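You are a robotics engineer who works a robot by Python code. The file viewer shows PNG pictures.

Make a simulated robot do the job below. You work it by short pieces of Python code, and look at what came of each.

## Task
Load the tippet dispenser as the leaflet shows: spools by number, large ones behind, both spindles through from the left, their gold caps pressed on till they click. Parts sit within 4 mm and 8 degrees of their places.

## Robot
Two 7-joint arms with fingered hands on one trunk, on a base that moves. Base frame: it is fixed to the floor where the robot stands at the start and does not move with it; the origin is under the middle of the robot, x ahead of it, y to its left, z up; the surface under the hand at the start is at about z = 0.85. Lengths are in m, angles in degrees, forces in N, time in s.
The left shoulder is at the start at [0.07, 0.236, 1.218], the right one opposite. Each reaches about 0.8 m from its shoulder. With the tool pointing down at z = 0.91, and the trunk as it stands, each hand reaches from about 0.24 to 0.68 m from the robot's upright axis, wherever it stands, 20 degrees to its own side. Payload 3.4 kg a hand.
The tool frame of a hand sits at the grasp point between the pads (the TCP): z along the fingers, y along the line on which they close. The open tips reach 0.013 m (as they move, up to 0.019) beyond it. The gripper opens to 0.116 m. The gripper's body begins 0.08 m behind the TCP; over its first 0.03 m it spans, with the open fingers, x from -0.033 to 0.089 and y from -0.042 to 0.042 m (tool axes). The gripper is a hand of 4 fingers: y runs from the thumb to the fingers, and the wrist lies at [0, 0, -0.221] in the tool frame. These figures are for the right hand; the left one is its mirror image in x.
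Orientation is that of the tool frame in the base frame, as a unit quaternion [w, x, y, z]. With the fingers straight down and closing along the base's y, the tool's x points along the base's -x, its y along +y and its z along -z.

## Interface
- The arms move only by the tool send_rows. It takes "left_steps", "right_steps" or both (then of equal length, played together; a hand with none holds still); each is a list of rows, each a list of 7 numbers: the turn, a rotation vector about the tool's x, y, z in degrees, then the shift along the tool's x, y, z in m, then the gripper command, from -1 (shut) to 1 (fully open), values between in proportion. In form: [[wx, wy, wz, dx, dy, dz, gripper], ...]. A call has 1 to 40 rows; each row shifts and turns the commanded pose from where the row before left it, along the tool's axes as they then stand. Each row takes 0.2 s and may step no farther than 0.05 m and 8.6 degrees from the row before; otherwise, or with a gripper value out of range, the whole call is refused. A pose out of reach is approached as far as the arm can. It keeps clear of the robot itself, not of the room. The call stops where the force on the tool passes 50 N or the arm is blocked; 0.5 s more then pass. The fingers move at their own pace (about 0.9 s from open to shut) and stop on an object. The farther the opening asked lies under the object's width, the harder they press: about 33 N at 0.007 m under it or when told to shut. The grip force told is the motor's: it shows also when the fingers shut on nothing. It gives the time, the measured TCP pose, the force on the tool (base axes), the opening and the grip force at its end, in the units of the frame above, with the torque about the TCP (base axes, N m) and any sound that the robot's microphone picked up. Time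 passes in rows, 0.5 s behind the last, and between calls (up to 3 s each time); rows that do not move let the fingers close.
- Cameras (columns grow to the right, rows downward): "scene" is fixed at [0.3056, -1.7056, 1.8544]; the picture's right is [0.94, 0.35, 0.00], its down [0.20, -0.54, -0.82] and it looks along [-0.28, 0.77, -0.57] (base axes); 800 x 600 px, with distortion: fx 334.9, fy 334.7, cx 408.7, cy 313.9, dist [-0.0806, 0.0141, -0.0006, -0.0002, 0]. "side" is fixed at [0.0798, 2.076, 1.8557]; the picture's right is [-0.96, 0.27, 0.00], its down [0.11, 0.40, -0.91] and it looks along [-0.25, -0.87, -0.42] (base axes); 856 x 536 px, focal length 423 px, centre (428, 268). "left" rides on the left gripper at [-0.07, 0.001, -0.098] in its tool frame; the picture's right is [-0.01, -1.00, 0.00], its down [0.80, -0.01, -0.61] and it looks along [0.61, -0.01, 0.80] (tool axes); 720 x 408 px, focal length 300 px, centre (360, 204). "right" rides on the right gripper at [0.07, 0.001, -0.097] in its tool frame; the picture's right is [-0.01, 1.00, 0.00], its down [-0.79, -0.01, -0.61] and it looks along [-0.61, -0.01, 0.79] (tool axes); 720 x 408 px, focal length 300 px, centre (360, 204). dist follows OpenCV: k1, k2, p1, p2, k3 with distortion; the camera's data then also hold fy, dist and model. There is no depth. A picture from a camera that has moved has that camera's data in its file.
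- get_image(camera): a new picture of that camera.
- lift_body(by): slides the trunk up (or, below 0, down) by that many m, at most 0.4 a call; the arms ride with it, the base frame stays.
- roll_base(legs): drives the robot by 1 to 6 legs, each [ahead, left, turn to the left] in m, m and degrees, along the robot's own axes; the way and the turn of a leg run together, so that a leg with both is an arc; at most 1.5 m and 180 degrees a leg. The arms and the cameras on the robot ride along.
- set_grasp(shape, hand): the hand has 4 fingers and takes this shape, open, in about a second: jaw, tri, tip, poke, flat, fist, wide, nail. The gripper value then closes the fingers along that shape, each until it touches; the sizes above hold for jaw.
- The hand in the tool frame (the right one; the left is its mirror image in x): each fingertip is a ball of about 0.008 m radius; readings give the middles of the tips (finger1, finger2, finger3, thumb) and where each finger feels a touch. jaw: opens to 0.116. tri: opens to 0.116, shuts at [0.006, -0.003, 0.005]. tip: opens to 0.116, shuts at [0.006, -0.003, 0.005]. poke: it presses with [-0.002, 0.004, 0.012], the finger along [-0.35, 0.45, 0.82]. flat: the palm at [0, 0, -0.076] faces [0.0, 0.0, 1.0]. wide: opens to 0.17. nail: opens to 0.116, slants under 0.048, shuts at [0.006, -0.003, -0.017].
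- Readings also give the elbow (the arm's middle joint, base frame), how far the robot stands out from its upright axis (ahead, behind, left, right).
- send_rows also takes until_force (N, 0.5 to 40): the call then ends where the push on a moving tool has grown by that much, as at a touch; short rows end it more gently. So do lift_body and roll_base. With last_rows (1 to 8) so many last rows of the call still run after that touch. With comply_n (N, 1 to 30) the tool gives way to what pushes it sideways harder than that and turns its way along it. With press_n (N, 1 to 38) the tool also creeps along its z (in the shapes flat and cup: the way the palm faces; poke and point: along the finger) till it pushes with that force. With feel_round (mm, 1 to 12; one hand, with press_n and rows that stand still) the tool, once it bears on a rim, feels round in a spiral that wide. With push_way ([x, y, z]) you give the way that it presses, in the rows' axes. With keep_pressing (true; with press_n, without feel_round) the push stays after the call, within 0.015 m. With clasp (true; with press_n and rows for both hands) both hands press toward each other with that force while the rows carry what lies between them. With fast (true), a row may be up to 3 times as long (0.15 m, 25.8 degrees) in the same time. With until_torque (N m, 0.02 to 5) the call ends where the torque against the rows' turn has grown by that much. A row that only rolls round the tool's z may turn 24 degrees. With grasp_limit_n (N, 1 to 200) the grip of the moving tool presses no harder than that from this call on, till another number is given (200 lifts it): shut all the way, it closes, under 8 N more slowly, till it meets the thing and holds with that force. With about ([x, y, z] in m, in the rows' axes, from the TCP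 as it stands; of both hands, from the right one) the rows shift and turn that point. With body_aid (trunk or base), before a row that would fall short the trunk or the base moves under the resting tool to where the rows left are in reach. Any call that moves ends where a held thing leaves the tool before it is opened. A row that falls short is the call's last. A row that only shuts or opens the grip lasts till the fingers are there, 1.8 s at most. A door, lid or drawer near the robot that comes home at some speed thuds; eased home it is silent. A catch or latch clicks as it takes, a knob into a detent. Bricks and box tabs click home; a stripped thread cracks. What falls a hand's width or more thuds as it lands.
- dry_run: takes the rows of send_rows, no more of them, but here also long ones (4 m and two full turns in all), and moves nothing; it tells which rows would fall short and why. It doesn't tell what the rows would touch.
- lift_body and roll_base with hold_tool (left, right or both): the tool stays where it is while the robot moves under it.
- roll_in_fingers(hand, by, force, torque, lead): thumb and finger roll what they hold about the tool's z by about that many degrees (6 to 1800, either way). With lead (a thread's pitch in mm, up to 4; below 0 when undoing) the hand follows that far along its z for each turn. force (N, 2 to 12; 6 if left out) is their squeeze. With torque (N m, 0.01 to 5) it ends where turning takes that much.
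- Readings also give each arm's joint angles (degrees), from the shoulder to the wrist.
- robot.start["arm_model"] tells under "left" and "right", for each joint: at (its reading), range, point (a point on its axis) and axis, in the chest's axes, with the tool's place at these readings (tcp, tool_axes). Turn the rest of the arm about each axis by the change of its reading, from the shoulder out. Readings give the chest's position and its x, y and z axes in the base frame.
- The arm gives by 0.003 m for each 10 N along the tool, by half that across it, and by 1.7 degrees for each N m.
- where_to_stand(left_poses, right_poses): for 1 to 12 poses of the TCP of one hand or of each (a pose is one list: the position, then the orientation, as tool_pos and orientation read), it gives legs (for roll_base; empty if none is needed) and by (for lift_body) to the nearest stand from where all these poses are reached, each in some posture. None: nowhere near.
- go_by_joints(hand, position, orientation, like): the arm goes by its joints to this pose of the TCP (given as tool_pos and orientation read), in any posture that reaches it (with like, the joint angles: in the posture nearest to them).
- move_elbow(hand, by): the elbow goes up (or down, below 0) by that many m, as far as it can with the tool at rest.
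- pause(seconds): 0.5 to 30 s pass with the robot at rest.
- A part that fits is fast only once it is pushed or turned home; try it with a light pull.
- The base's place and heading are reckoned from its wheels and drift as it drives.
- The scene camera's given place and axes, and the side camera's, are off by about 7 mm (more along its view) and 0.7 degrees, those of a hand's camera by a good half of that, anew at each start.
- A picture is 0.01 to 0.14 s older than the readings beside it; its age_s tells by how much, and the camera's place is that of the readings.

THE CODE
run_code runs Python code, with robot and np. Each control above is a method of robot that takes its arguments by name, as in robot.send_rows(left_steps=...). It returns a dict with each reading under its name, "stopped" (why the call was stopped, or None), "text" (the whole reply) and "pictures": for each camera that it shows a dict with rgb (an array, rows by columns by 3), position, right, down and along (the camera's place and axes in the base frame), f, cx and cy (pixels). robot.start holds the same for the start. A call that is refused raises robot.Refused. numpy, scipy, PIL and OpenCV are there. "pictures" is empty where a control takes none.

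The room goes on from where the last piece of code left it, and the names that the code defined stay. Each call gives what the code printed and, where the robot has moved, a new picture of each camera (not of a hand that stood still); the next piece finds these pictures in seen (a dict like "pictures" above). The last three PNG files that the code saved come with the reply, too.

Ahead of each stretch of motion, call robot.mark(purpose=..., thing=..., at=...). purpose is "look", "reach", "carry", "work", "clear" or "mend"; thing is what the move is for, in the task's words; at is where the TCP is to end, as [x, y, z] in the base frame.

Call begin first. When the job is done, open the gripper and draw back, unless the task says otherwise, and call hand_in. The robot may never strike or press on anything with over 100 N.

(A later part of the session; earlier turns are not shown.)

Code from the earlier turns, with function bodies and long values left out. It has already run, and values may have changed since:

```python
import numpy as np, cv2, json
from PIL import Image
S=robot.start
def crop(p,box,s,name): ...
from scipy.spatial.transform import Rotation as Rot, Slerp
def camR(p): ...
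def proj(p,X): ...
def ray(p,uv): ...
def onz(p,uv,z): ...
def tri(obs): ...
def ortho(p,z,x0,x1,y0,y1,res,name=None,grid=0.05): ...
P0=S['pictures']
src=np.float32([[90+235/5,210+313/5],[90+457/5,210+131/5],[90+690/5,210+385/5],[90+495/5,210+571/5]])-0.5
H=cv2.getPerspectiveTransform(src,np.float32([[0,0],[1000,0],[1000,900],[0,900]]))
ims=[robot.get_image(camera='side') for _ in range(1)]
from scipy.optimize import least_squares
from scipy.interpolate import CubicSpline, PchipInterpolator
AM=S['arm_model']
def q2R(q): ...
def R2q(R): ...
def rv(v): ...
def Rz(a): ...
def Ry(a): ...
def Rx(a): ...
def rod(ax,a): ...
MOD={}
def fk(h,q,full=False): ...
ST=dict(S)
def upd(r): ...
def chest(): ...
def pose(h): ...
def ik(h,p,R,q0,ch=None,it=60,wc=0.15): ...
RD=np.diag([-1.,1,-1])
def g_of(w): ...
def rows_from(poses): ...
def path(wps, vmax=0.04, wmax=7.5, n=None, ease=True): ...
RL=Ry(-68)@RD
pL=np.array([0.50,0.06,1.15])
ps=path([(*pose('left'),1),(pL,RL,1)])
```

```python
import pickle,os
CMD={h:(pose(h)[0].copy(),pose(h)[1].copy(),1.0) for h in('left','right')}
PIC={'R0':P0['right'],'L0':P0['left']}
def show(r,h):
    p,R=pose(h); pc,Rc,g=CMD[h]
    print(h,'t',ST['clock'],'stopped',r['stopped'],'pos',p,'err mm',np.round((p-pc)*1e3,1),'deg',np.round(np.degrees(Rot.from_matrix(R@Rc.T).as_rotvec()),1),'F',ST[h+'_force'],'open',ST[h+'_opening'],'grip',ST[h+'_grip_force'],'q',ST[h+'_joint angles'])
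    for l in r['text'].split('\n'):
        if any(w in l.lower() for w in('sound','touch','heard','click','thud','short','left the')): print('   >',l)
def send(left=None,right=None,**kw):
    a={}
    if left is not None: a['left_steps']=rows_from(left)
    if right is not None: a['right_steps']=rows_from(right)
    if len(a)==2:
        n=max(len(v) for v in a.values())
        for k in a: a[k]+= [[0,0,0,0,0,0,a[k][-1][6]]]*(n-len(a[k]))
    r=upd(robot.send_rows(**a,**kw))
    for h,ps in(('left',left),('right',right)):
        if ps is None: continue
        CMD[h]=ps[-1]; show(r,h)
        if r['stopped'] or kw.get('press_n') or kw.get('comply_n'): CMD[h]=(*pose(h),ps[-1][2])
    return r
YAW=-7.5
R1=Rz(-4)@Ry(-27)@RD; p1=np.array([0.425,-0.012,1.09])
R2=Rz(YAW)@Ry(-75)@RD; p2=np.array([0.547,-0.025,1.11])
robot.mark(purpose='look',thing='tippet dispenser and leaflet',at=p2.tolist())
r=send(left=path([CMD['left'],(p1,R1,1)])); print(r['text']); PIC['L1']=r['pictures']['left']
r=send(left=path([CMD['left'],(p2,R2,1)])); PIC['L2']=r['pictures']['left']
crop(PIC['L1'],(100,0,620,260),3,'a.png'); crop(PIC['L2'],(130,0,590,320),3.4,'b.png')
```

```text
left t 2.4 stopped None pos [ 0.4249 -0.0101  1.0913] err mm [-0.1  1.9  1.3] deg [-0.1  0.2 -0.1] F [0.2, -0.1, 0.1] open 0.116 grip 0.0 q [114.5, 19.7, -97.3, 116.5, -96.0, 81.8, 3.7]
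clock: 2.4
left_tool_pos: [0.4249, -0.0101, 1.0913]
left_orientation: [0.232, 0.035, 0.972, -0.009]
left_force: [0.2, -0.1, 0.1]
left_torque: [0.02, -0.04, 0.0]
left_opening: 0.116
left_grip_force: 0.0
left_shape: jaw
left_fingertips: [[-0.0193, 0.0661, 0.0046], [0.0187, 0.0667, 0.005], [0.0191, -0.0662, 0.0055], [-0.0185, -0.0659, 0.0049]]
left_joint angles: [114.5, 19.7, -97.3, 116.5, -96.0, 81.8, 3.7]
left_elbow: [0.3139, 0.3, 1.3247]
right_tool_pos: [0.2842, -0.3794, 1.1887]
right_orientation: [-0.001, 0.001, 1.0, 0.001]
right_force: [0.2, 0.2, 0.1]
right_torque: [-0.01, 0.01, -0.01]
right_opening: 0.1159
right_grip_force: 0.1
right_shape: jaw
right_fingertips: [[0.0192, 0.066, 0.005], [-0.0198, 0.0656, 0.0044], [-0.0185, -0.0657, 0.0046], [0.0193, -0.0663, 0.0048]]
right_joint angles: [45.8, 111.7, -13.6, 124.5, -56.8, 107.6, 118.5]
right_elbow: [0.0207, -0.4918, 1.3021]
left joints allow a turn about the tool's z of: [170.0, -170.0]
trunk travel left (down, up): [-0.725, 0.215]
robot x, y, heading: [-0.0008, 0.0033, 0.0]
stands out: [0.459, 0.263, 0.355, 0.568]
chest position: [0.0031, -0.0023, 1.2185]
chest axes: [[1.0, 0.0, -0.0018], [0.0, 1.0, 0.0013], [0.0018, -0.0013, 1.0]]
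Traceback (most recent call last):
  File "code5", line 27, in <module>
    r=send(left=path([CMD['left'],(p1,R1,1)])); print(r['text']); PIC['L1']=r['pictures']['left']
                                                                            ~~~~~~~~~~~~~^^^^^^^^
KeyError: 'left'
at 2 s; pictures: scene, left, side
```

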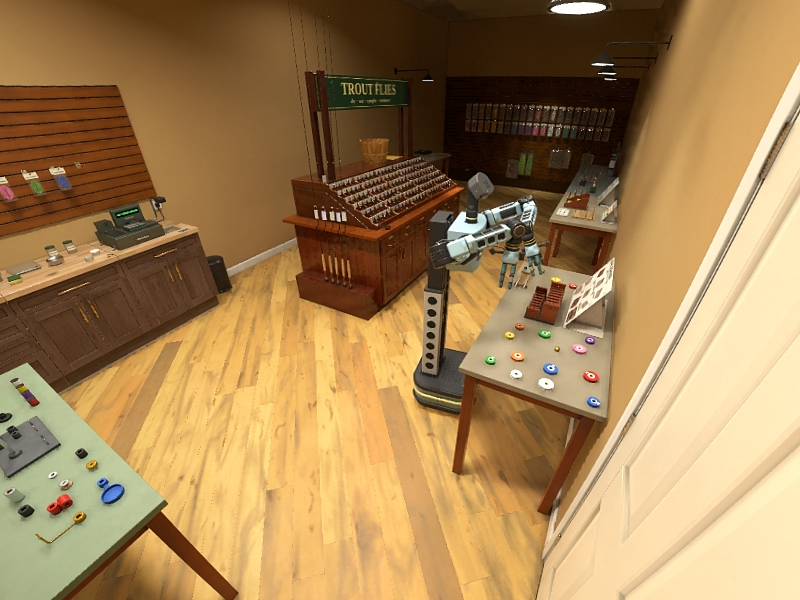

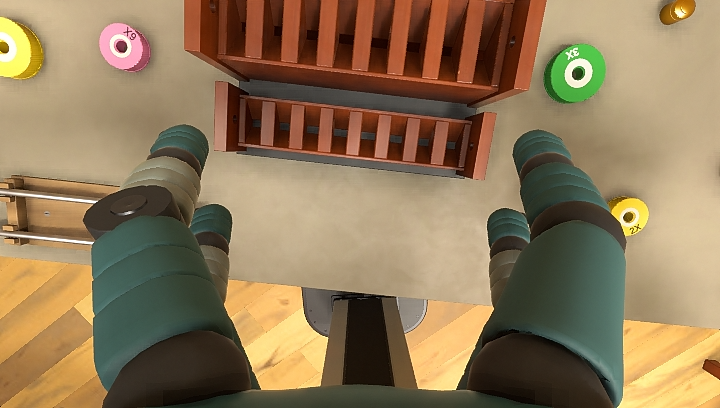

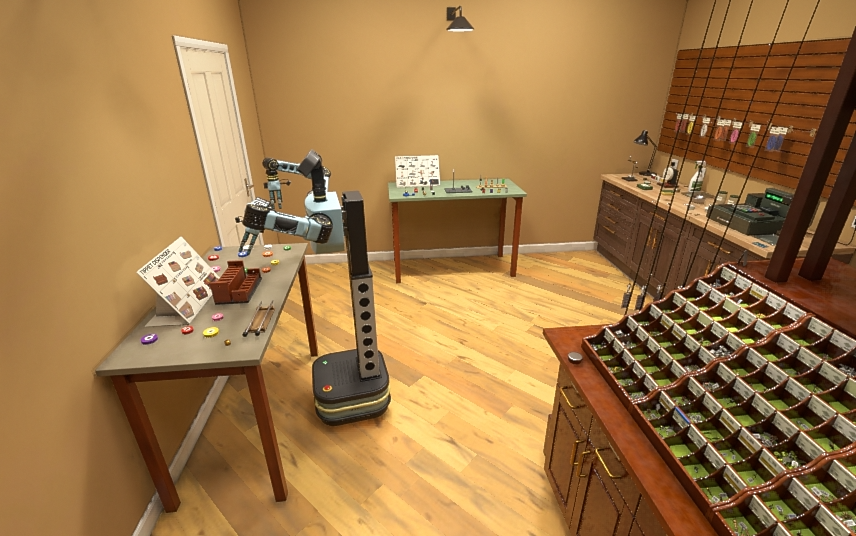

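```python
def snap(h,name=None):
    p=robot.get_image(camera=h)['pictures'][h]
    if h in('left','right'): p['tool']=pose(h); p['tips']=np.array(ST[h+'_fingertips'])
    if name: PIC[name]=p
    return p
snap('left','L1')
R15=Rz(-6)@Ry(-44)@RD; p15=np.array([0.505,-0.02,1.09])
r=send(left=path([CMD['left'],(p15,R15,1)])); snap('left','L15')
r=send(left=path([CMD['left'],(p2,R2,1)])); snap('left','L2')
crop(PIC['L1'],(160,0,570,200),4,'a.png'); crop(PIC['L15'],(130,0,590,300),3.4,'b.png'); crop(PIC['L2'],(130,0,590,320),3.4,'c.png')
```

```text
left t 3.8 stopped None pos [ 0.503  -0.0188  1.0907] err mm [-2.   1.2  0.7] deg [0.1 0.3 0.1] F [0.2, -0.3, 0.2] open 0.116 grip 0.1 q [114.4, 18.0, -105.3, 113.0, -116.6, 74.6, 6.1]
left t 5.5 stopped None pos [ 0.5467 -0.0253  1.1106] err mm [-0.3 -0.3  0.6] deg [-0.2 -0.1 -0. ] F [0.0, -0.1, -0.4] open 0.116 grip 0.1 q [111.8, 13.8, -117.3, 116.6, -157.0, 80.9, 27.1]
at 6 s; pictures: scene, left, side, a.png, b.png, c.png
```

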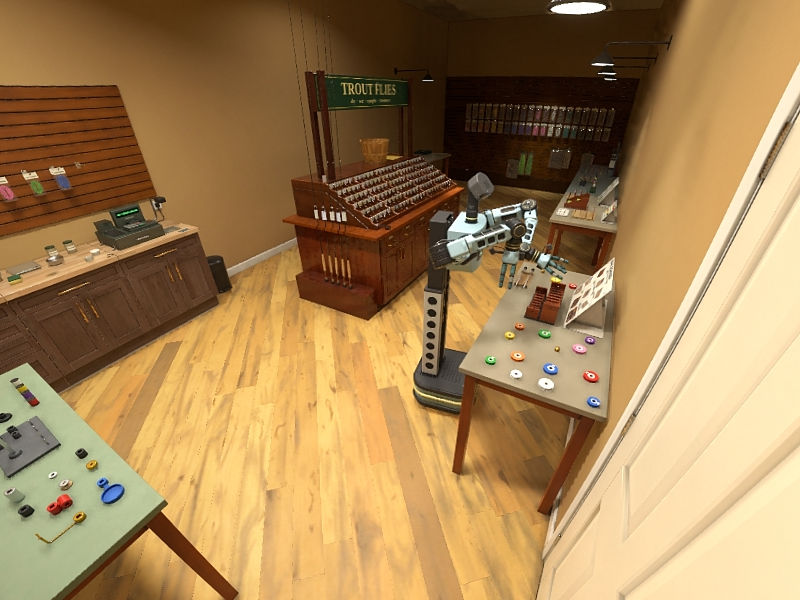

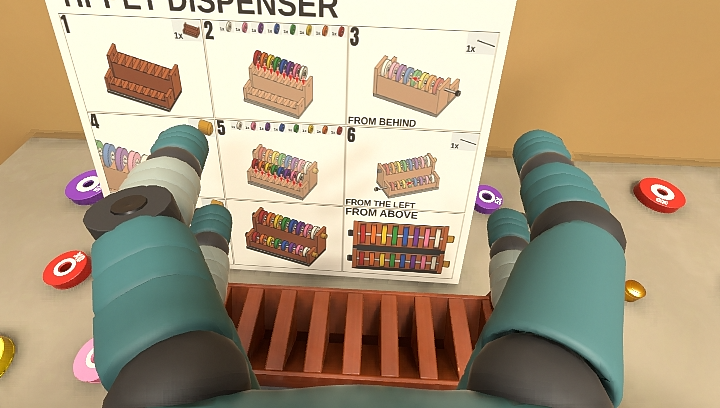

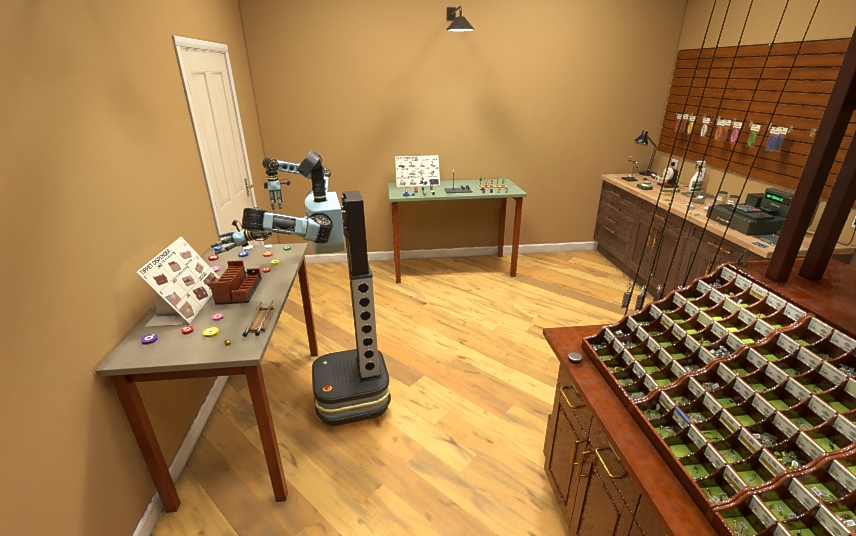

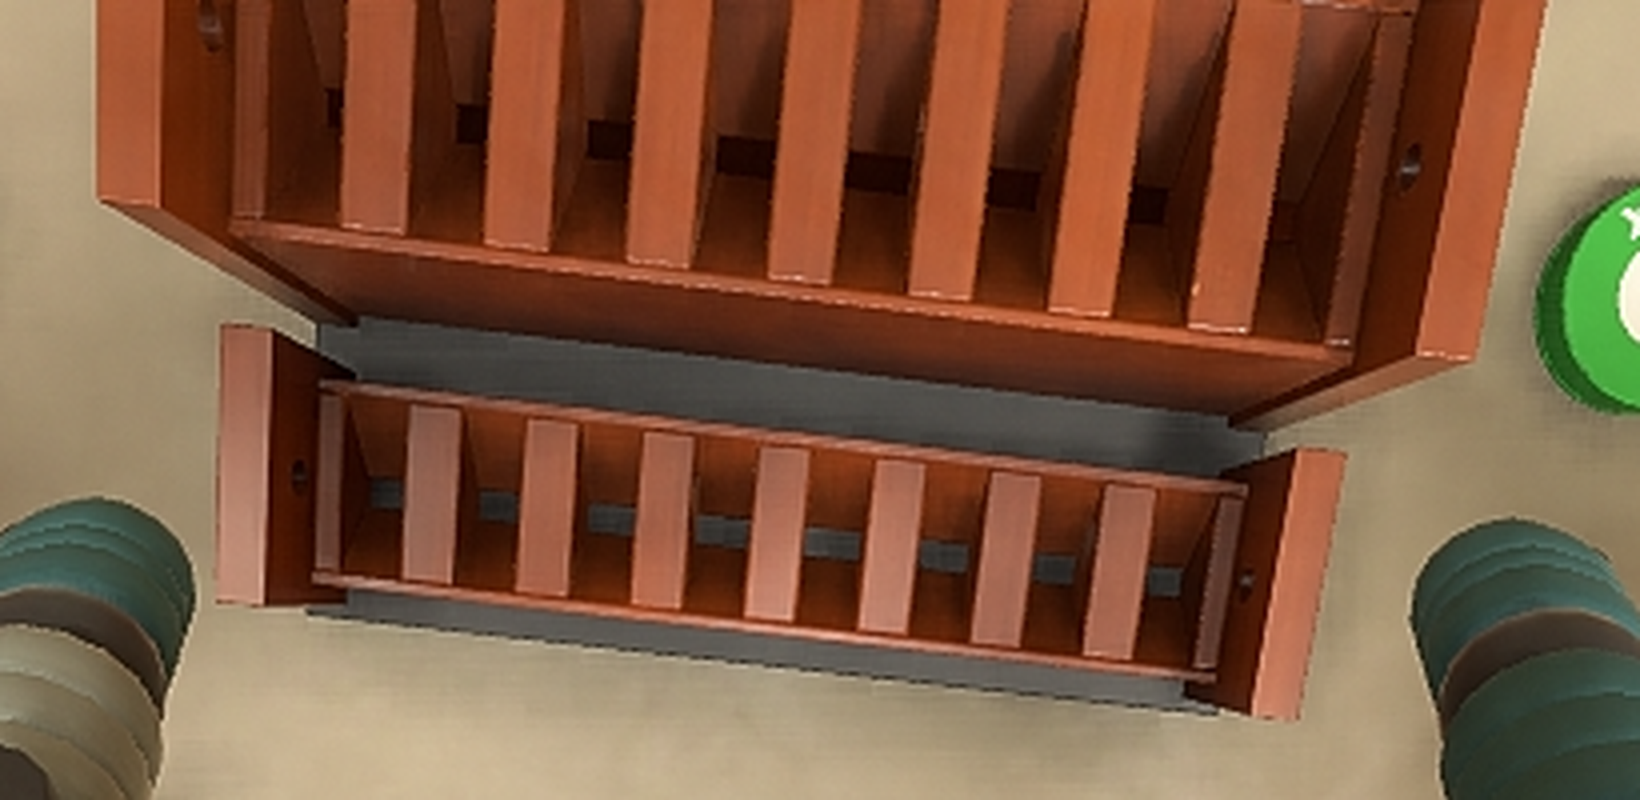

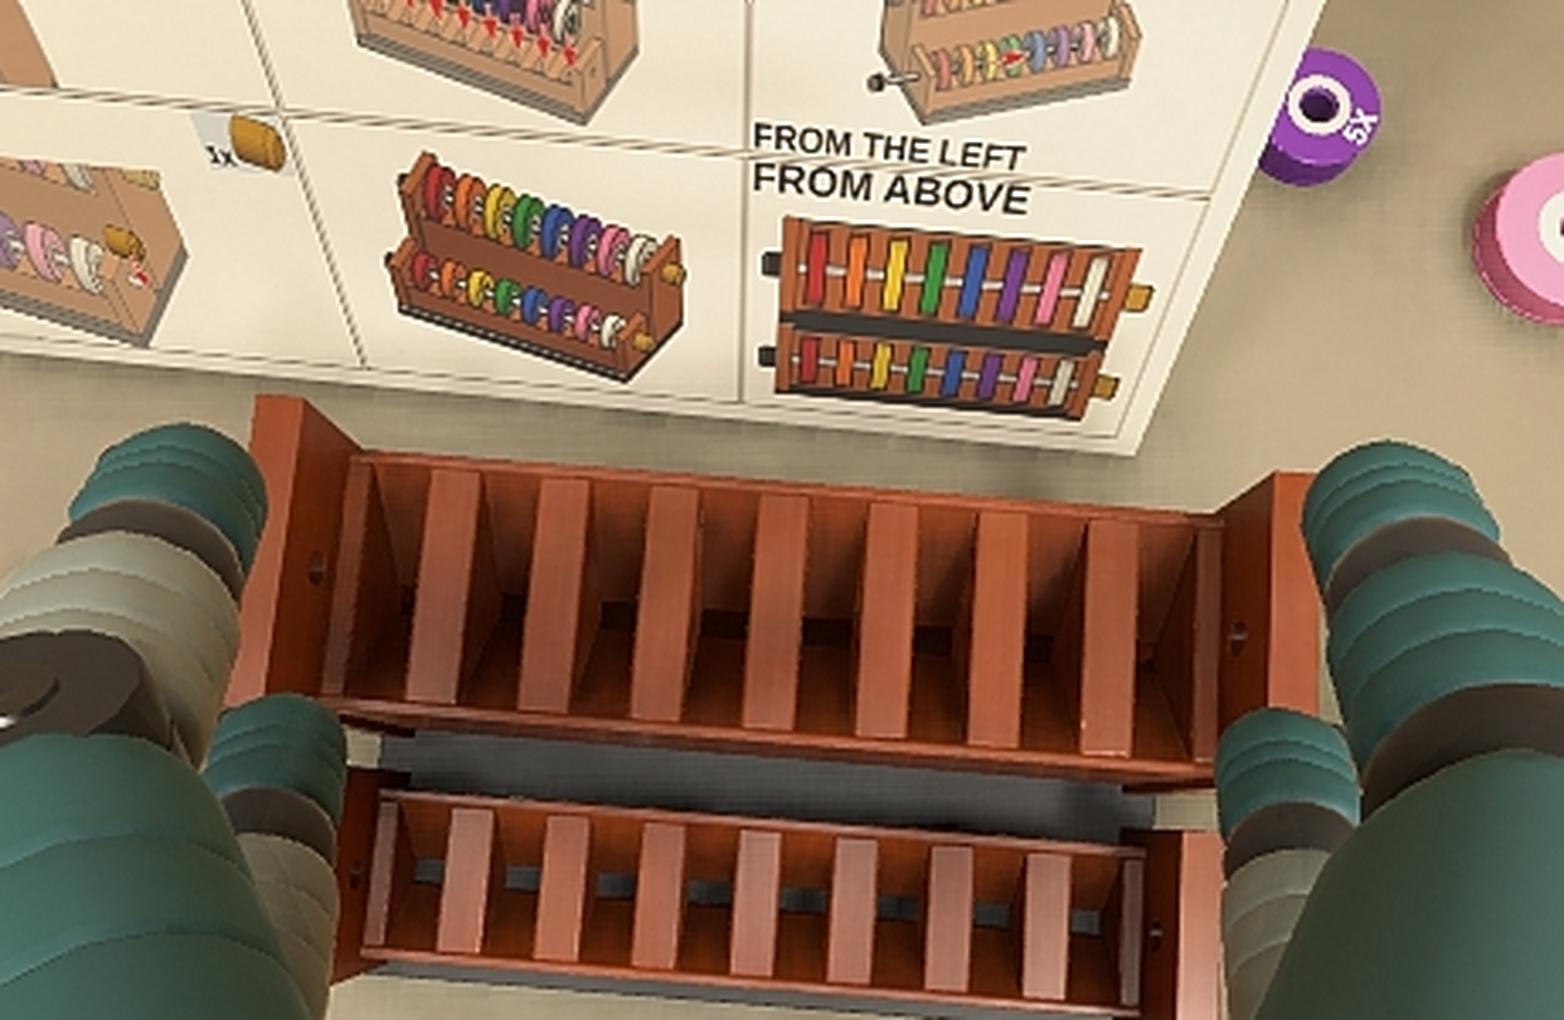

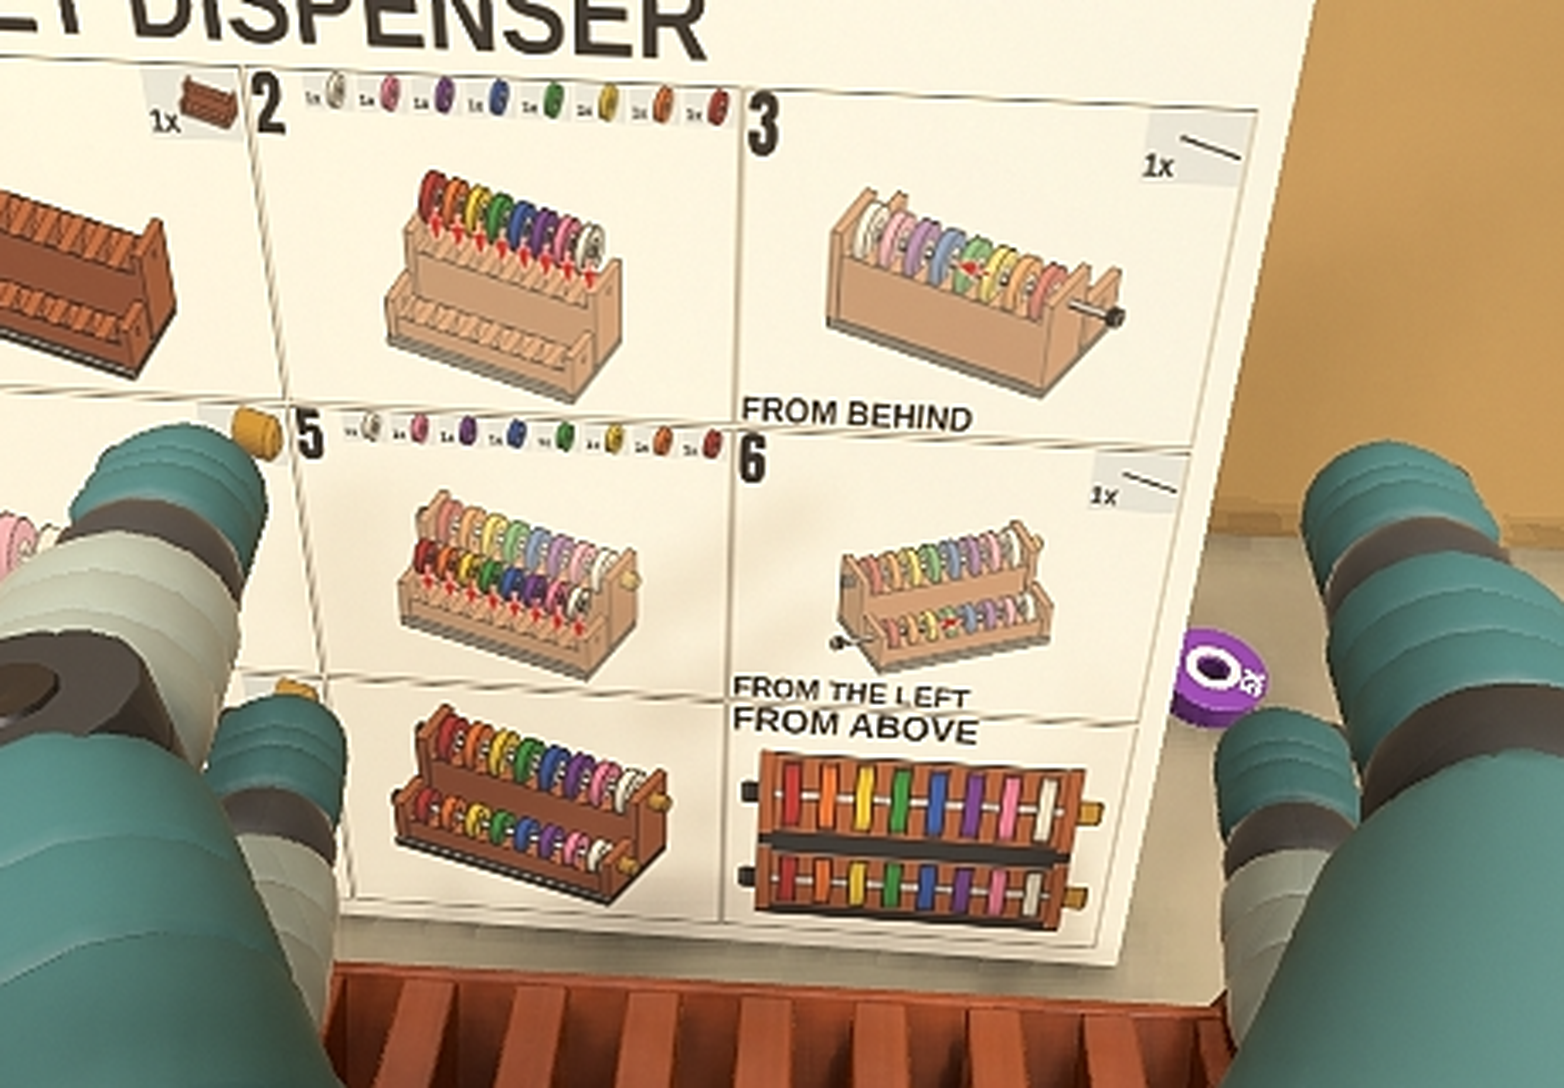

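```python
for k,h in(('R0','right'),('L0','left')):
    PIC[k]['tool']=(np.array(S[h+'_tool_pos']),q2R(S[h+'_orientation']))
CAL={'left':np.zeros(6),'right':np.zeros(6)}   # shift (m) and turn (deg) in camera axes
def corr(p,c,e=np.zeros(6)):
    q=dict(p); R=camR(p); c=c+e
    q['position']=p['position']+R.T@c[:3]
    R2=(R.T@rv(c[3:])).T
    q['right'],q['down'],q['along']=R2
    return q
def hand_of(k): return 'left' if k[0]=='L' else 'right'
G0=dict(x=0.53,y=-0.01,yaw=-7.5,zt=0.85,pitch=0.028,dw=0.012,Li=0.113,Lo=0.125,
 vF=-0.08,zdR=0.945,zdF=0.885,hdR=0.031,hdF=0.025,zwR=0.98,zwF=0.915,hwR=0.038,hwF=0.032,zhR=0.957,zhF=0.897)
def DW(G,v,u,z): 
    v,u,z=np.broadcast_arrays(np.asarray(v,float),np.asarray(u,float),np.asarray(z,float))
    a=np.radians(G['yaw']); return np.stack([G['x']+v*np.cos(a)-u*np.sin(a),G['y']+v*np.sin(a)+u*np.cos(a),z],-1)
def mp(G,key):
    t=key[0]; row=key[1]; v0=0 if row=='R' else G['vF']
    if t=='div':
        _,_,i,fb,lr=key; return DW(G,v0+fb*G['hd'+row],(4-i)*G['pitch']+lr*G['dw']/2,G['zd'+row])
    if t=='wall':
        _,_,side,fb,io=key; return DW(G,v0+fb*G['hw'+row],side*G['Li' if io=='i' else 'Lo'],G['zw'+row])
    if t=='hole':
        return DW(G,v0,key[2]*G['Li'],G['zh'+row])
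OBS=[]
def add(k,off,s,key,xy,w=1): OBS.append((k,key,np.array(off)+np.array(xy)/s,w))
a=lambda key,xy,w=1: add('L1',(160,0),4,key,xy,w)
for key,xy in [(('F',1,1,'o'),(221,323)),(('F',1,1,'i'),(273,327)),(('F',1,-1,'o'),(216,601)),(('F',1,-1,'i'),(264,605)),(('F',-1,1,'i'),(1297,448)),(('F',-1,1,'o'),(1346,452)),(('F',-1,-1,'i'),(1251,717)),(('F',-1,-1,'o'),(1298,720)),(('R',1,-1,'o'),(98,199)),(('R',1,-1,'i'),(160,205)),(('R',-1,-1,'i'),(1418,355)),(('R',-1,-1,'o'),(1476,360))]: a(('wall',)+key,xy)
for key,xy in [(('F',1),(298,473)),(('F',-1),(1247,583)),(('R',1),(208,20)),(('R',-1),(1410,167))]: a(('hole',)+key,xy,0.7)
for i,(l,r_) in enumerate([((341,229),(407,235)),((483,245),(550,251)),((626,262),(691,268)),((767,279),(833,285)),((908,295),(971,301)),((1048,311),(1111,317)),((1188,327),(1250,333))]):
    a(('div','R',i+1,-1,1),l); a(('div','R',i+1,-1,-1),r_)
def divs(a,row,L):
    for i,c in enumerate(L):
        for (fb,lr),xy in zip([(1,1),(1,-1),(-1,1),(-1,-1)],c): a(('div',row,i+1,fb,lr),xy)
divs(a,'F',[[(410,403),(462,408),(401,579),(452,584)],[(527,418),(578,422),(515,592),(569,597)],[(645,431),(694,435),(631,604),(681,609)],[(760,445),(810,449),(744,617),(794,622)],[(876,459),(926,463),(857,629),(907,634)],[(992,472),(1041,476),(970,642),(1020,647)],[(1106,485),(1155,490),(1083,654),(1133,659)]])
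a=lambda key,xy,w=1: add('L15',(130,0),3.4,key,xy,w)
divs(a,'R',[[(430,468),(482,471),(405,701),(456,704)],[(540,477),(590,479),(517,709),(569,712)],[(650,485),(699,487),(631,717),(681,721)],[(759,493),(807,496),(742,725),(794,729)],[(869,501),(918,504),(856,735),(907,738)],[(978,510),(1027,513),(968,744),(1019,747)],[(1087,518),(1137,521),(1080,753),(1130,756)]])
divs(a,'F',[[(452,808),(494,811),(438,951),(481,954)],[(547,816),(590,818),(534,958),(577,961)],[(643,823),(686,826),(632,967),(675,969)],[(739,831),(782,833),(730,974),(773,977)],[(835,838),(877,841),(828,982),(871,985)],[(931,846),(973,849),(926,989),(968,992)],[(1027,853),(1068,856),(1023,997),(1066,1000)]])
for key,xy in [(('R',1,1,'o'),(256,394)),(('R',1,1,'i'),(302,398)),(('R',-1,1,'i'),(1275,471)),(('F',-1,1,'i'),(1181,831))]: a(('wall',)+key,xy)
for key,xy in [(('R',1),(317,568)),(('R',-1),(1238,634)),(('F',1),(356,878)),(('F',-1),(1156,933))]: a(('hole',)+key,xy,0.7)
a=lambda key,xy,w=1: add('R0',(720,408),-4,key,xy,w)
for key,xy in [(('R',1,-1,'o'),(90,691)),(('R',1,1,'o'),(240,560)),(('F',1,-1,'o'),(45,939)),(('F',1,1,'o'),(185,803))]: a(('wall',)+key,xy,0.7)
a(('hole','R',1),(233,657));a(('hole','F',1),(180,897))
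a=lambda key,xy,w=1: add('L0',(0,0),2.2,key,xy,w)
for key,xy in [(('F',1,-1,'o'),(482,40)),(('F',1,-1,'i'),(511,43)),(('F',-1,-1,'i'),(1053,155)),(('F',-1,-1,'o'),(1076,158))]: a(('wall',)+key,xy)
a(('hole','F',-1),(1069,69),0.7)
# spool tops: colour segmentation of the white ring is done later; centres by eye first
SPO={'L3':[('R0',(865/2,379/2)),('L1',(578.5,73))],'S1':[('R0',(459.5,120)),('L0',(554,78))],'S2':[('R0',(397,92)),('L0',(614,114)),('L1',(630,216.5))],
 'S6':[('R0',(720-92/4,408-788/4)),('L1',(121.5,46))],'S5':[('R0',(855/2,545/2)),('L15',(130+1319/3.4,103/3.4)),('L2',(130+1213/3.4,667/3.4))],
 'S0':[('R0',(720-73/4,408-626/4)),('L2',(65.5,266))],'L0':[('R0',(603/2,536/2)),('L2',(662,192))]}
keys=list(G0); 
def unpack(x,names,sp):
    G=dict(zip(keys,x[:len(keys)])); i=len(keys)
    cal={'left':x[i:i+6],'right':x[i+6:i+12]}; i+=12
    e={n:x[i+6*j:i+6*j+6] for j,n in enumerate(names)}; i+=6*len(names)
    P={n:x[i+3*j:i+3*j+3] for j,n in enumerate(sp)}
    return G,cal,e,P
def bundle():
    names=sorted({o[0] for o in OBS}|{o[0] for v in SPO.values() for o in v}); sp=list(SPO)
    x0=np.r_[[G0[k] for k in keys],np.zeros(12+6*len(names)),np.concatenate([onz(PIC[SPO[n][0][0]],SPO[n][0][1],0.863) for n in sp])]
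    def f(x):
        G,cal,e,P=unpack(x,names,sp); C={n:corr(PIC[n],cal[hand_of(n)],e[n]) for n in names}
        r=[(proj(C[k],mp(G,key))-uv)*w/0.35 for k,key,uv,w in OBS]
        r+=[(proj(C[k],P[n])-uv)/0.5 for n in sp for k,uv in SPO[n]]
        r+=[cal[h]/np.r_[[0.0025]*3,[0.3]*3] for h in cal]+[e[n]/np.r_[[0.0005]*3,[0.07]*3] for n in names]
        r+=[[(P[n][2]-G['zt']-0.014)/0.0005] for n in sp]
        return np.concatenate(r)
    s=least_squares(f,x0,x_scale='jac',loss='soft_l1'); cov=np.linalg.inv(s.jac.T@s.jac); sd=np.sqrt(np.diag(cov))
    G,cal,e,P=unpack(s.x,names,sp)
    print('rms',np.sqrt(np.mean(s.fun**2)),'max',np.abs(s.fun).max())
    print({k:(round(G[k],4),round(sd[i],4)) for i,k in enumerate(keys)}); print(cal); print(sd[len(keys):len(keys)+12]); print(e); print(P)
    return G,cal,e,P
G,cal,EE,PP=bundle()
```

```text
rms 0.8774402596264195 max 3.1052565077549286
{'x': (np.float64(0.5405), np.float64(0.0012)), 'y': (np.float64(-0.0216), np.float64(0.0025)), 'yaw': (np.float64(-9.7342), np.float64(0.165)), 'zt': (np.float64(0.85), np.float64(0.003)), 'pitch': (np.float64(0.0298), np.float64(0.0003)), 'dw': (np.float64(0.0133), np.float64(0.0002)), 'Li': (np.float64(0.1193), np.float64(0.001)), 'Lo': (np.float64(0.1307), np.float64(0.0011)), 'vF': (np.float64(-0.0816), np.float64(0.0007)), 'zdR': (np.float64(0.9415), np.float64(0.0026)), 'zdF': (np.float64(0.8922), np.float64(0.003)), 'hdR': (np.float64(0.0319), np.float64(0.0003)), 'hdF': (np.float64(0.0217), np.float64(0.0002)), 'zwR': (np.float64(0.9692), np.float64(0.0023)), 'zwF': (np.float64(0.9191), np.float64(0.0027)), 'hwR': (np.float64(0.0385), np.float64(0.0004)), 'hwF': (np.float64(0.0316), np.float64(0.0003)), 'zhR': (np.float64(0.952), np.float64(0.0024)), 'zhF': (np.float64(0.9017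), np.float64(0.0028))}
{'left': array([ 0.001 , -0.001 , -0.0003,  0.0965, -0.0382, -0.1853]), 'right': array([ 0.0005,  0.0032, -0.0021,  0.0891,  0.1836,  0.3913])}
[0.0025 0.0011 0.0009 0.154  0.094  0.1666 0.0023 0.0027 0.0025 0.2158 0.1693 0.1738]
{'L0': array([-0.0008, -0.0001, -0.0001,  0.007 , -0.0712,  0.0158]), 'L1': array([ 0.0006, -0.    , -0.    , -0.037 ,  0.0618,  0.027 ]), 'L15': array([ 0.0002,  0.0001,  0.0004,  0.0296,  0.0536, -0.001 ]), 'L2': array([-0.0001, -0.    , -0.0002,  0.0035, -0.0506, -0.0666]), 'R0': array([ 0.    ,  0.0001, -0.0001,  0.0047,  0.0086,  0.0132])}
{'L3': array([ 0.5108, -0.2554,  0.8638]), 'S1': array([ 0.3877, -0.2325,  0.8639]), 'S2': array([ 0.3454, -0.3269,  0.864 ]), 'S6': array([0.5672, 0.2346, 0.8641]), 'S5': array([ 0.7253, -0.2388,  0.8642]), 'S0': array([0.6767, 0.3164, 0.864 ]), 'L0': array([ 0.7038, -0.5064,  0.8641])}
at 6 s; pictures: none, as the robot has not moved
```

```python
def edges(G):
    E=[]
    for row in 'RF':
        for i in range(1,8):
            c=[mp(G,('div',row,i,fb,lr)) for fb,lr in[(1,1),(1,-1),(-1,-1),(-1,1)]]; E+=[(c[j],c[(j+1)%4]) for j in range(4)]
        for s in(1,-1):
            c=[mp(G,('wall',row,s,fb,io)) for fb,io in[(1,'i'),(1,'o'),(-1,'o'),(-1,'i')]]; E+=[(c[j],c[(j+1)%4]) for j in range(4)]
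            for L in('Li','Lo'):
                t=np.linspace(0,2*np.pi,13); c=DW(G,(0 if row=='R' else G['vF'])+0.004*np.cos(t),s*G[L],G['zh'+row]+0.004*np.sin(t)); E+=list(zip(c[:-1],c[1:]))
    return E
def overlay(p,box,s,name,E=(),pts=(),col=(0,255,255)):
    im=np.array(Image.fromarray(p['rgb']).crop(box).resize((int((box[2]-box[0])*s),int((box[3]-box[1])*s)),Image.LANCZOS))
    f=lambda X: tuple(int(v) for v in np.round(((proj(p,X)-box[:2])*s-0.5)*16))
    for a,b in E:
        if min((a-p['position'])@p['along'],(b-p['position'])@p['along'])>0.02: cv2.line(im,f(a),f(b),col,1,cv2.LINE_AA,4)
    for X in pts: cv2.circle(im,f(X),40,(255,0,255),1,cv2.LINE_AA,4)
    if name: Image.fromarray(im).save(name)
    return im
CAL=dict(cal)
def C(k): return corr(PIC[k],CAL[hand_of(k)],EE.get(k,np.zeros(6)))
overlay(C('L1'),(160,0,570,200),4,'a.png',edges(G)); overlay(C('L15'),(170,100,550,310),4.3,'b.png',edges(G))
im=np.rot90(overlay(C('R0'),(450,110,720,300),5.5,None,edges(G)),2); Image.fromarray(im).save('c.png')
```

```text
at 6 s; pictures: a.png, b.png, c.png
```

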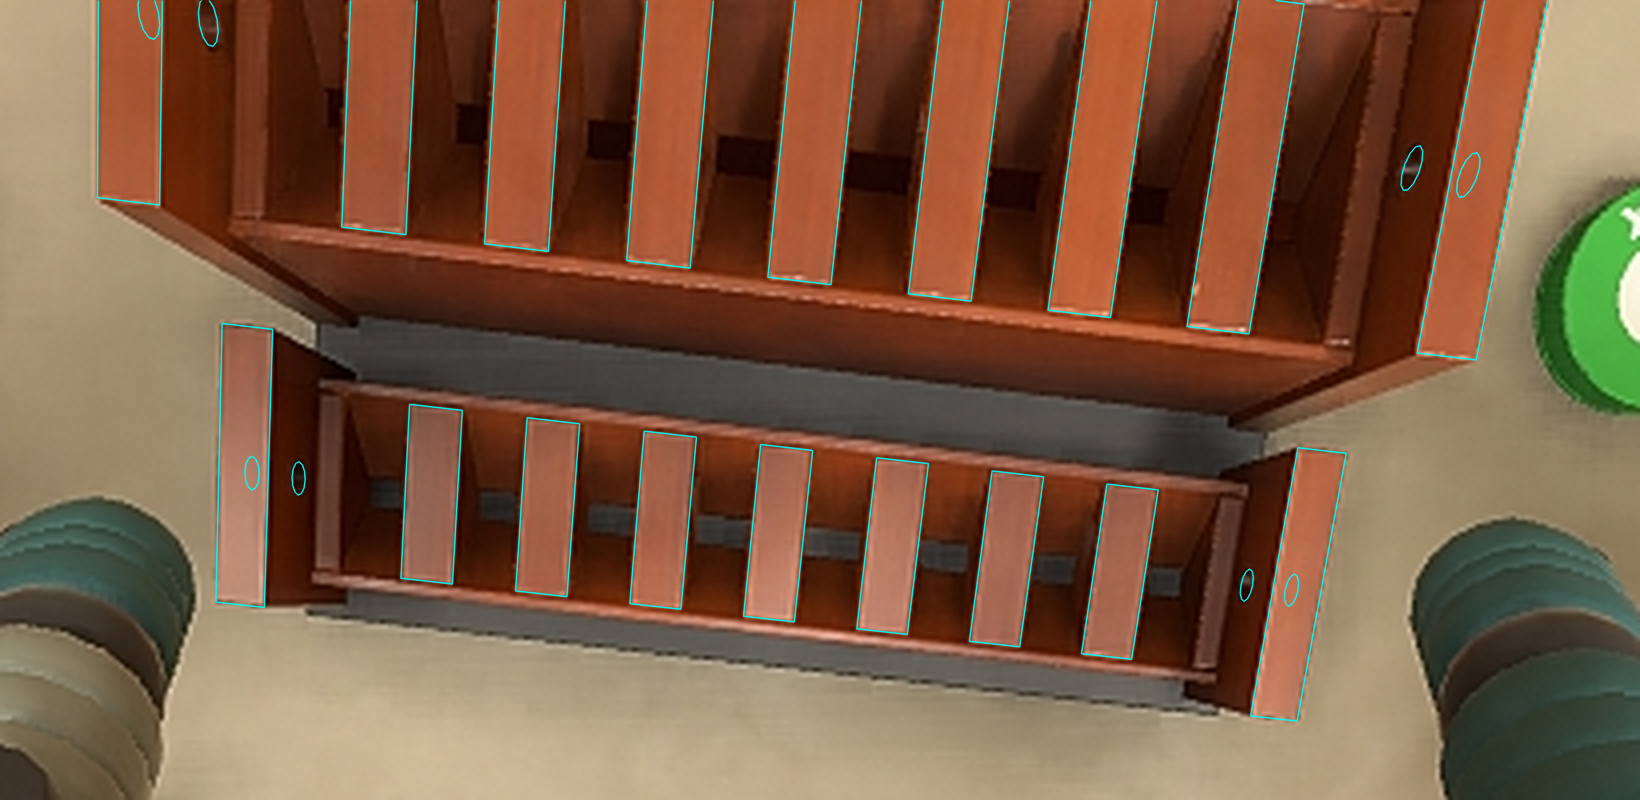

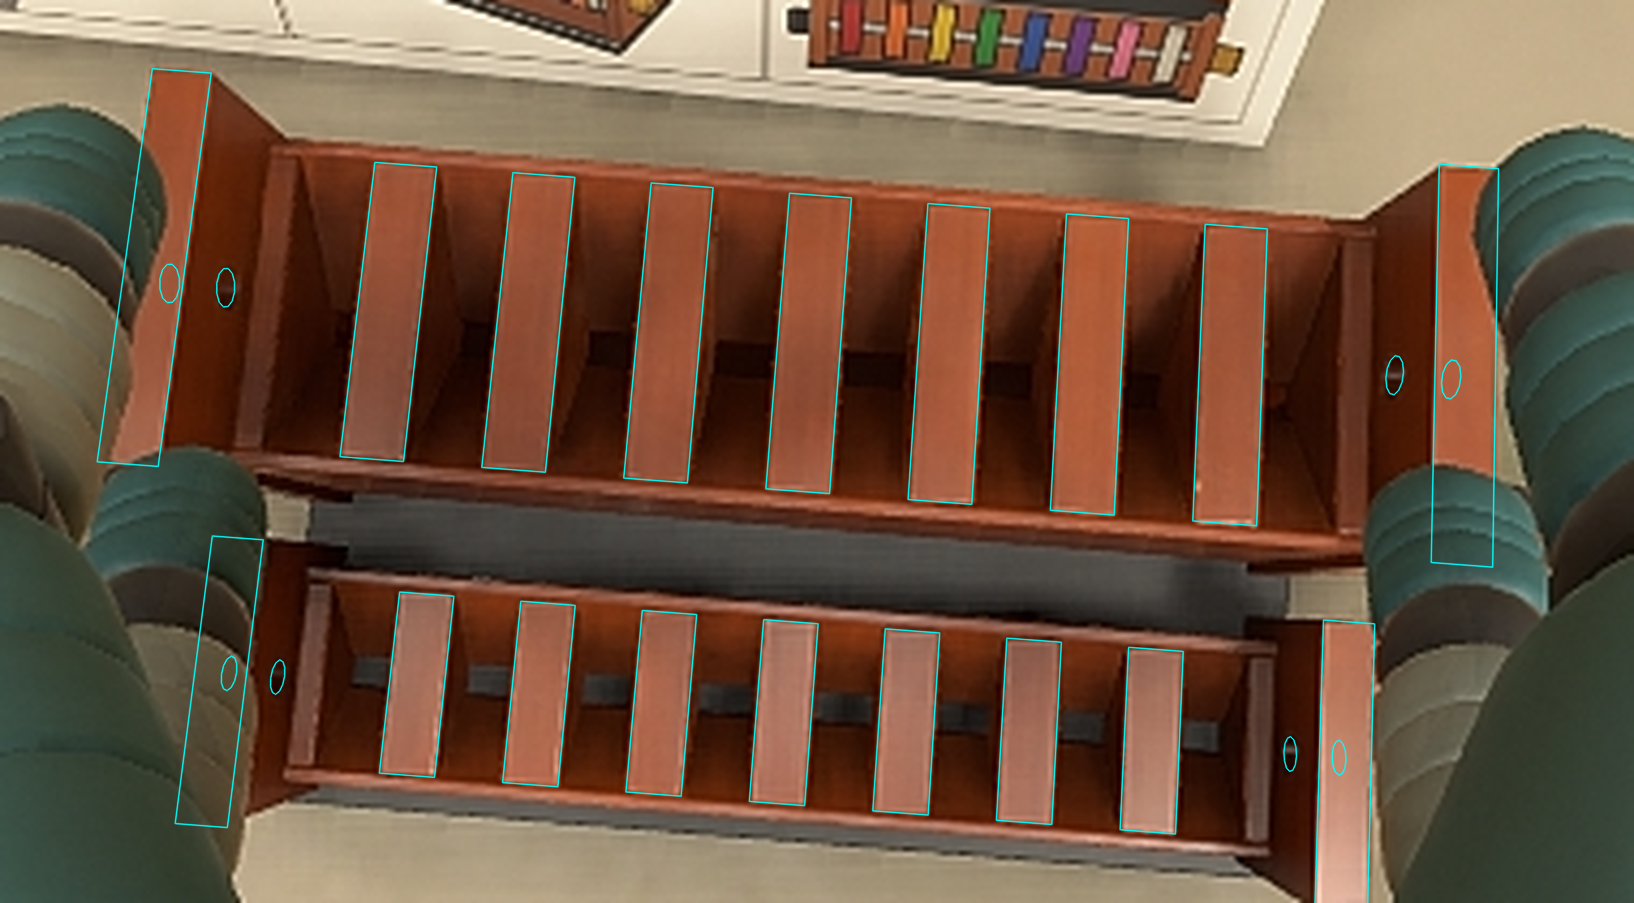

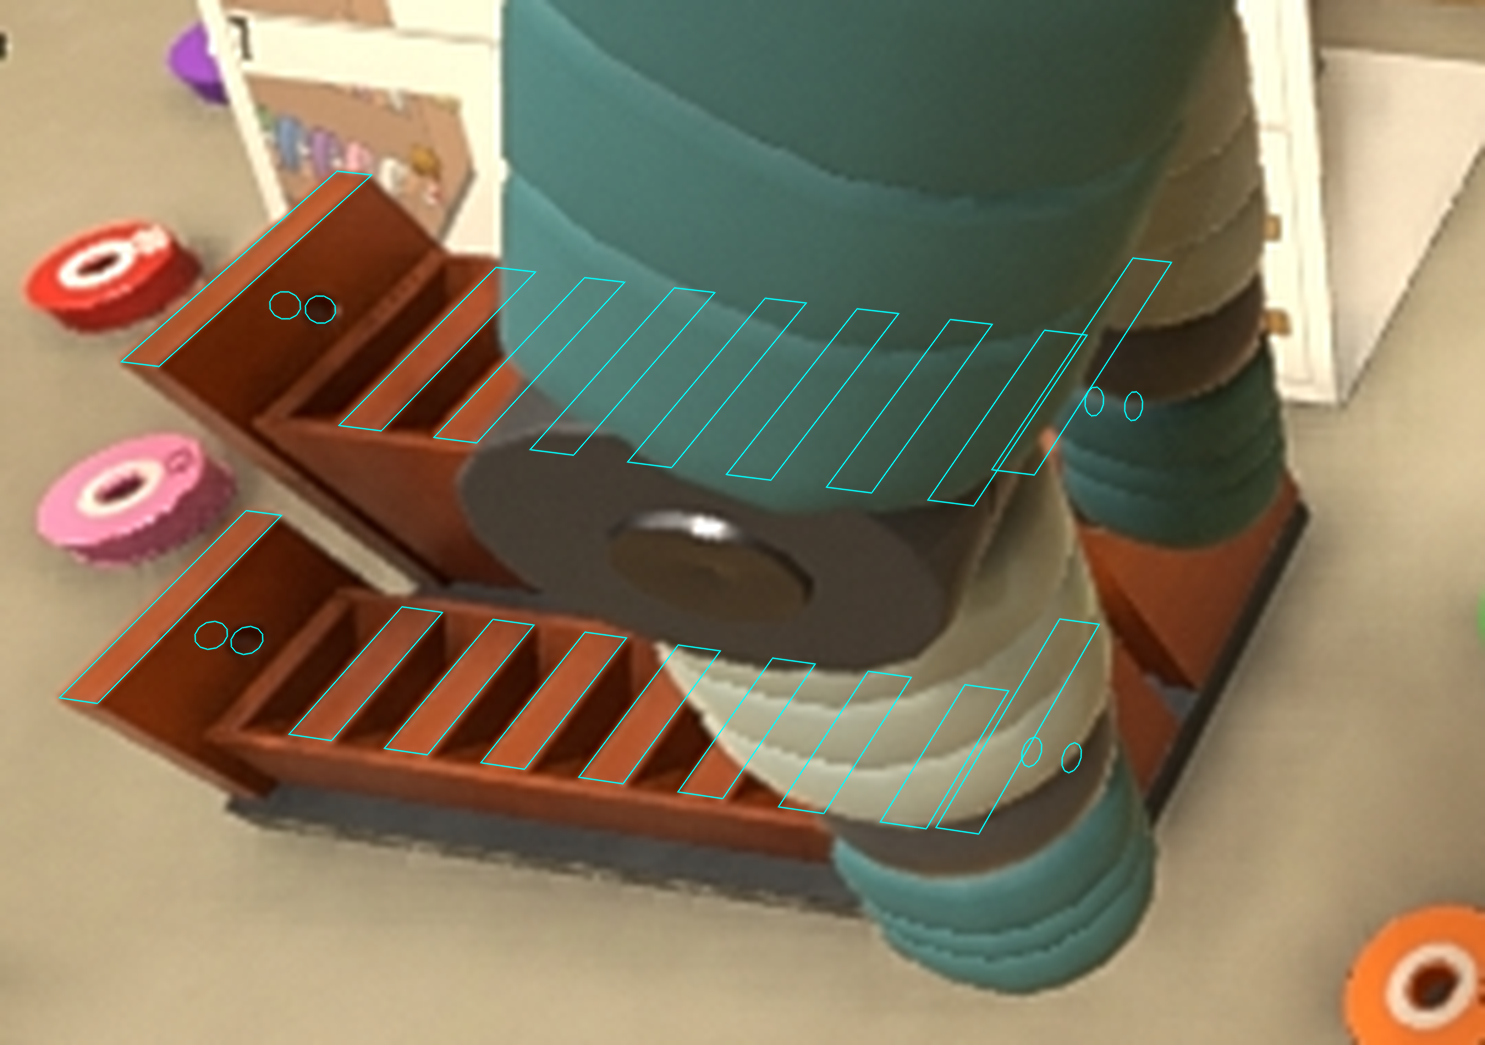

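```python
def cyl_edges(c,n,r,t,N=48):
    n=np.asarray(n,float); a=np.cross(n,[0.3,0.5,0.81]); a/=np.linalg.norm(a); b=np.cross(n,a); th=np.linspace(0,2*np.pi,N+1)
    E=[]
    for s in(0.5,-0.5):
        P=c+s*t*n+r*(np.outer(np.cos(th),a)+np.outer(np.sin(th),b)); E+=list(zip(P[:-1],P[1:]))
    return E
tiles=[]
for k,n,r_ in [('L1','L3',0.0305),('L1','S6',0.024),('L0','S1',0.024),('L2','L0',0.0305),('L2','S0',0.024),('R0','L0',0.0305),('R0','S6',0.024),('L15','S5',0.024)]:
    p=C(k); c=PP[n]-[0,0,0.007]; u,v=proj(p,c); box=(int(u)-40,int(v)-40,int(u)+40,int(v)+40)
    tiles.append(overlay(p,box,5,None,cyl_edges(c,[0,0,1],r_,0.014)))
Image.fromarray(np.vstack([np.hstack(tiles[:4]),np.hstack(tiles[4:])])).save('a.png')
robot.mark(purpose='reach',thing='large spool 0X',at=[0.704,-0.506,0.858])
r=upd(robot.set_grasp(shape='tip',hand='right')); print(r['text'])
```

```text
clock: 6.4
left_tool_pos: [0.5464, -0.0249, 1.1104]
left_orientation: [0.608, 0.051, 0.791, -0.041]
left_force: [-0.2, 0.3, 0.4]
left_torque: [0.0, -0.01, 0.01]
left_opening: 0.116
left_grip_force: 0.1
left_shape: jaw
left_fingertips: [[-0.0193, 0.0661, 0.0046], [0.0187, 0.0667, 0.005], [0.0191, -0.0662, 0.0055], [-0.0185, -0.0659, 0.0049]]
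left_joint angles: [111.8, 13.8, -117.3, 116.7, -157.0, 81.0, 27.1]
left_elbow: [0.328, 0.275, 1.3069]
right_tool_pos: [0.2842, -0.3795, 1.1887]
right_orientation: [-0.001, 0.001, 1.0, 0.001]
right_force: [0.4, 0.4, -0.1]
right_torque: [0.0, 0.01, -0.03]
right_opening: 0.1159
right_grip_force: 0.1
right_shape: tip
right_fingertips: [[0.0192, 0.066, 0.005], [-0.0198, 0.0656, 0.0044], [-0.0185, -0.0657, 0.0046], [0.0193, -0.0663, 0.0048]]
right_joint angles: [45.8, 111.7, -13.6, 124.5, -56.8, 107.6, 118.6]
right_elbow: [0.0207, -0.4918, 1.3021]
trunk travel left (down, up): [-0.725, 0.215]
robot x, y, heading: [-0.0008, 0.0033, 0.0]
stands out: [0.574, 0.263, 0.342, 0.568]
chest position: [0.0032, -0.0024, 1.2183]
chest axes: [[1.0, 0.0, -0.0019], [0.0, 1.0, 0.0014], [0.0019, -0.0014, 1.0]]
at 6 s; pictures: scene, side, a.png
```

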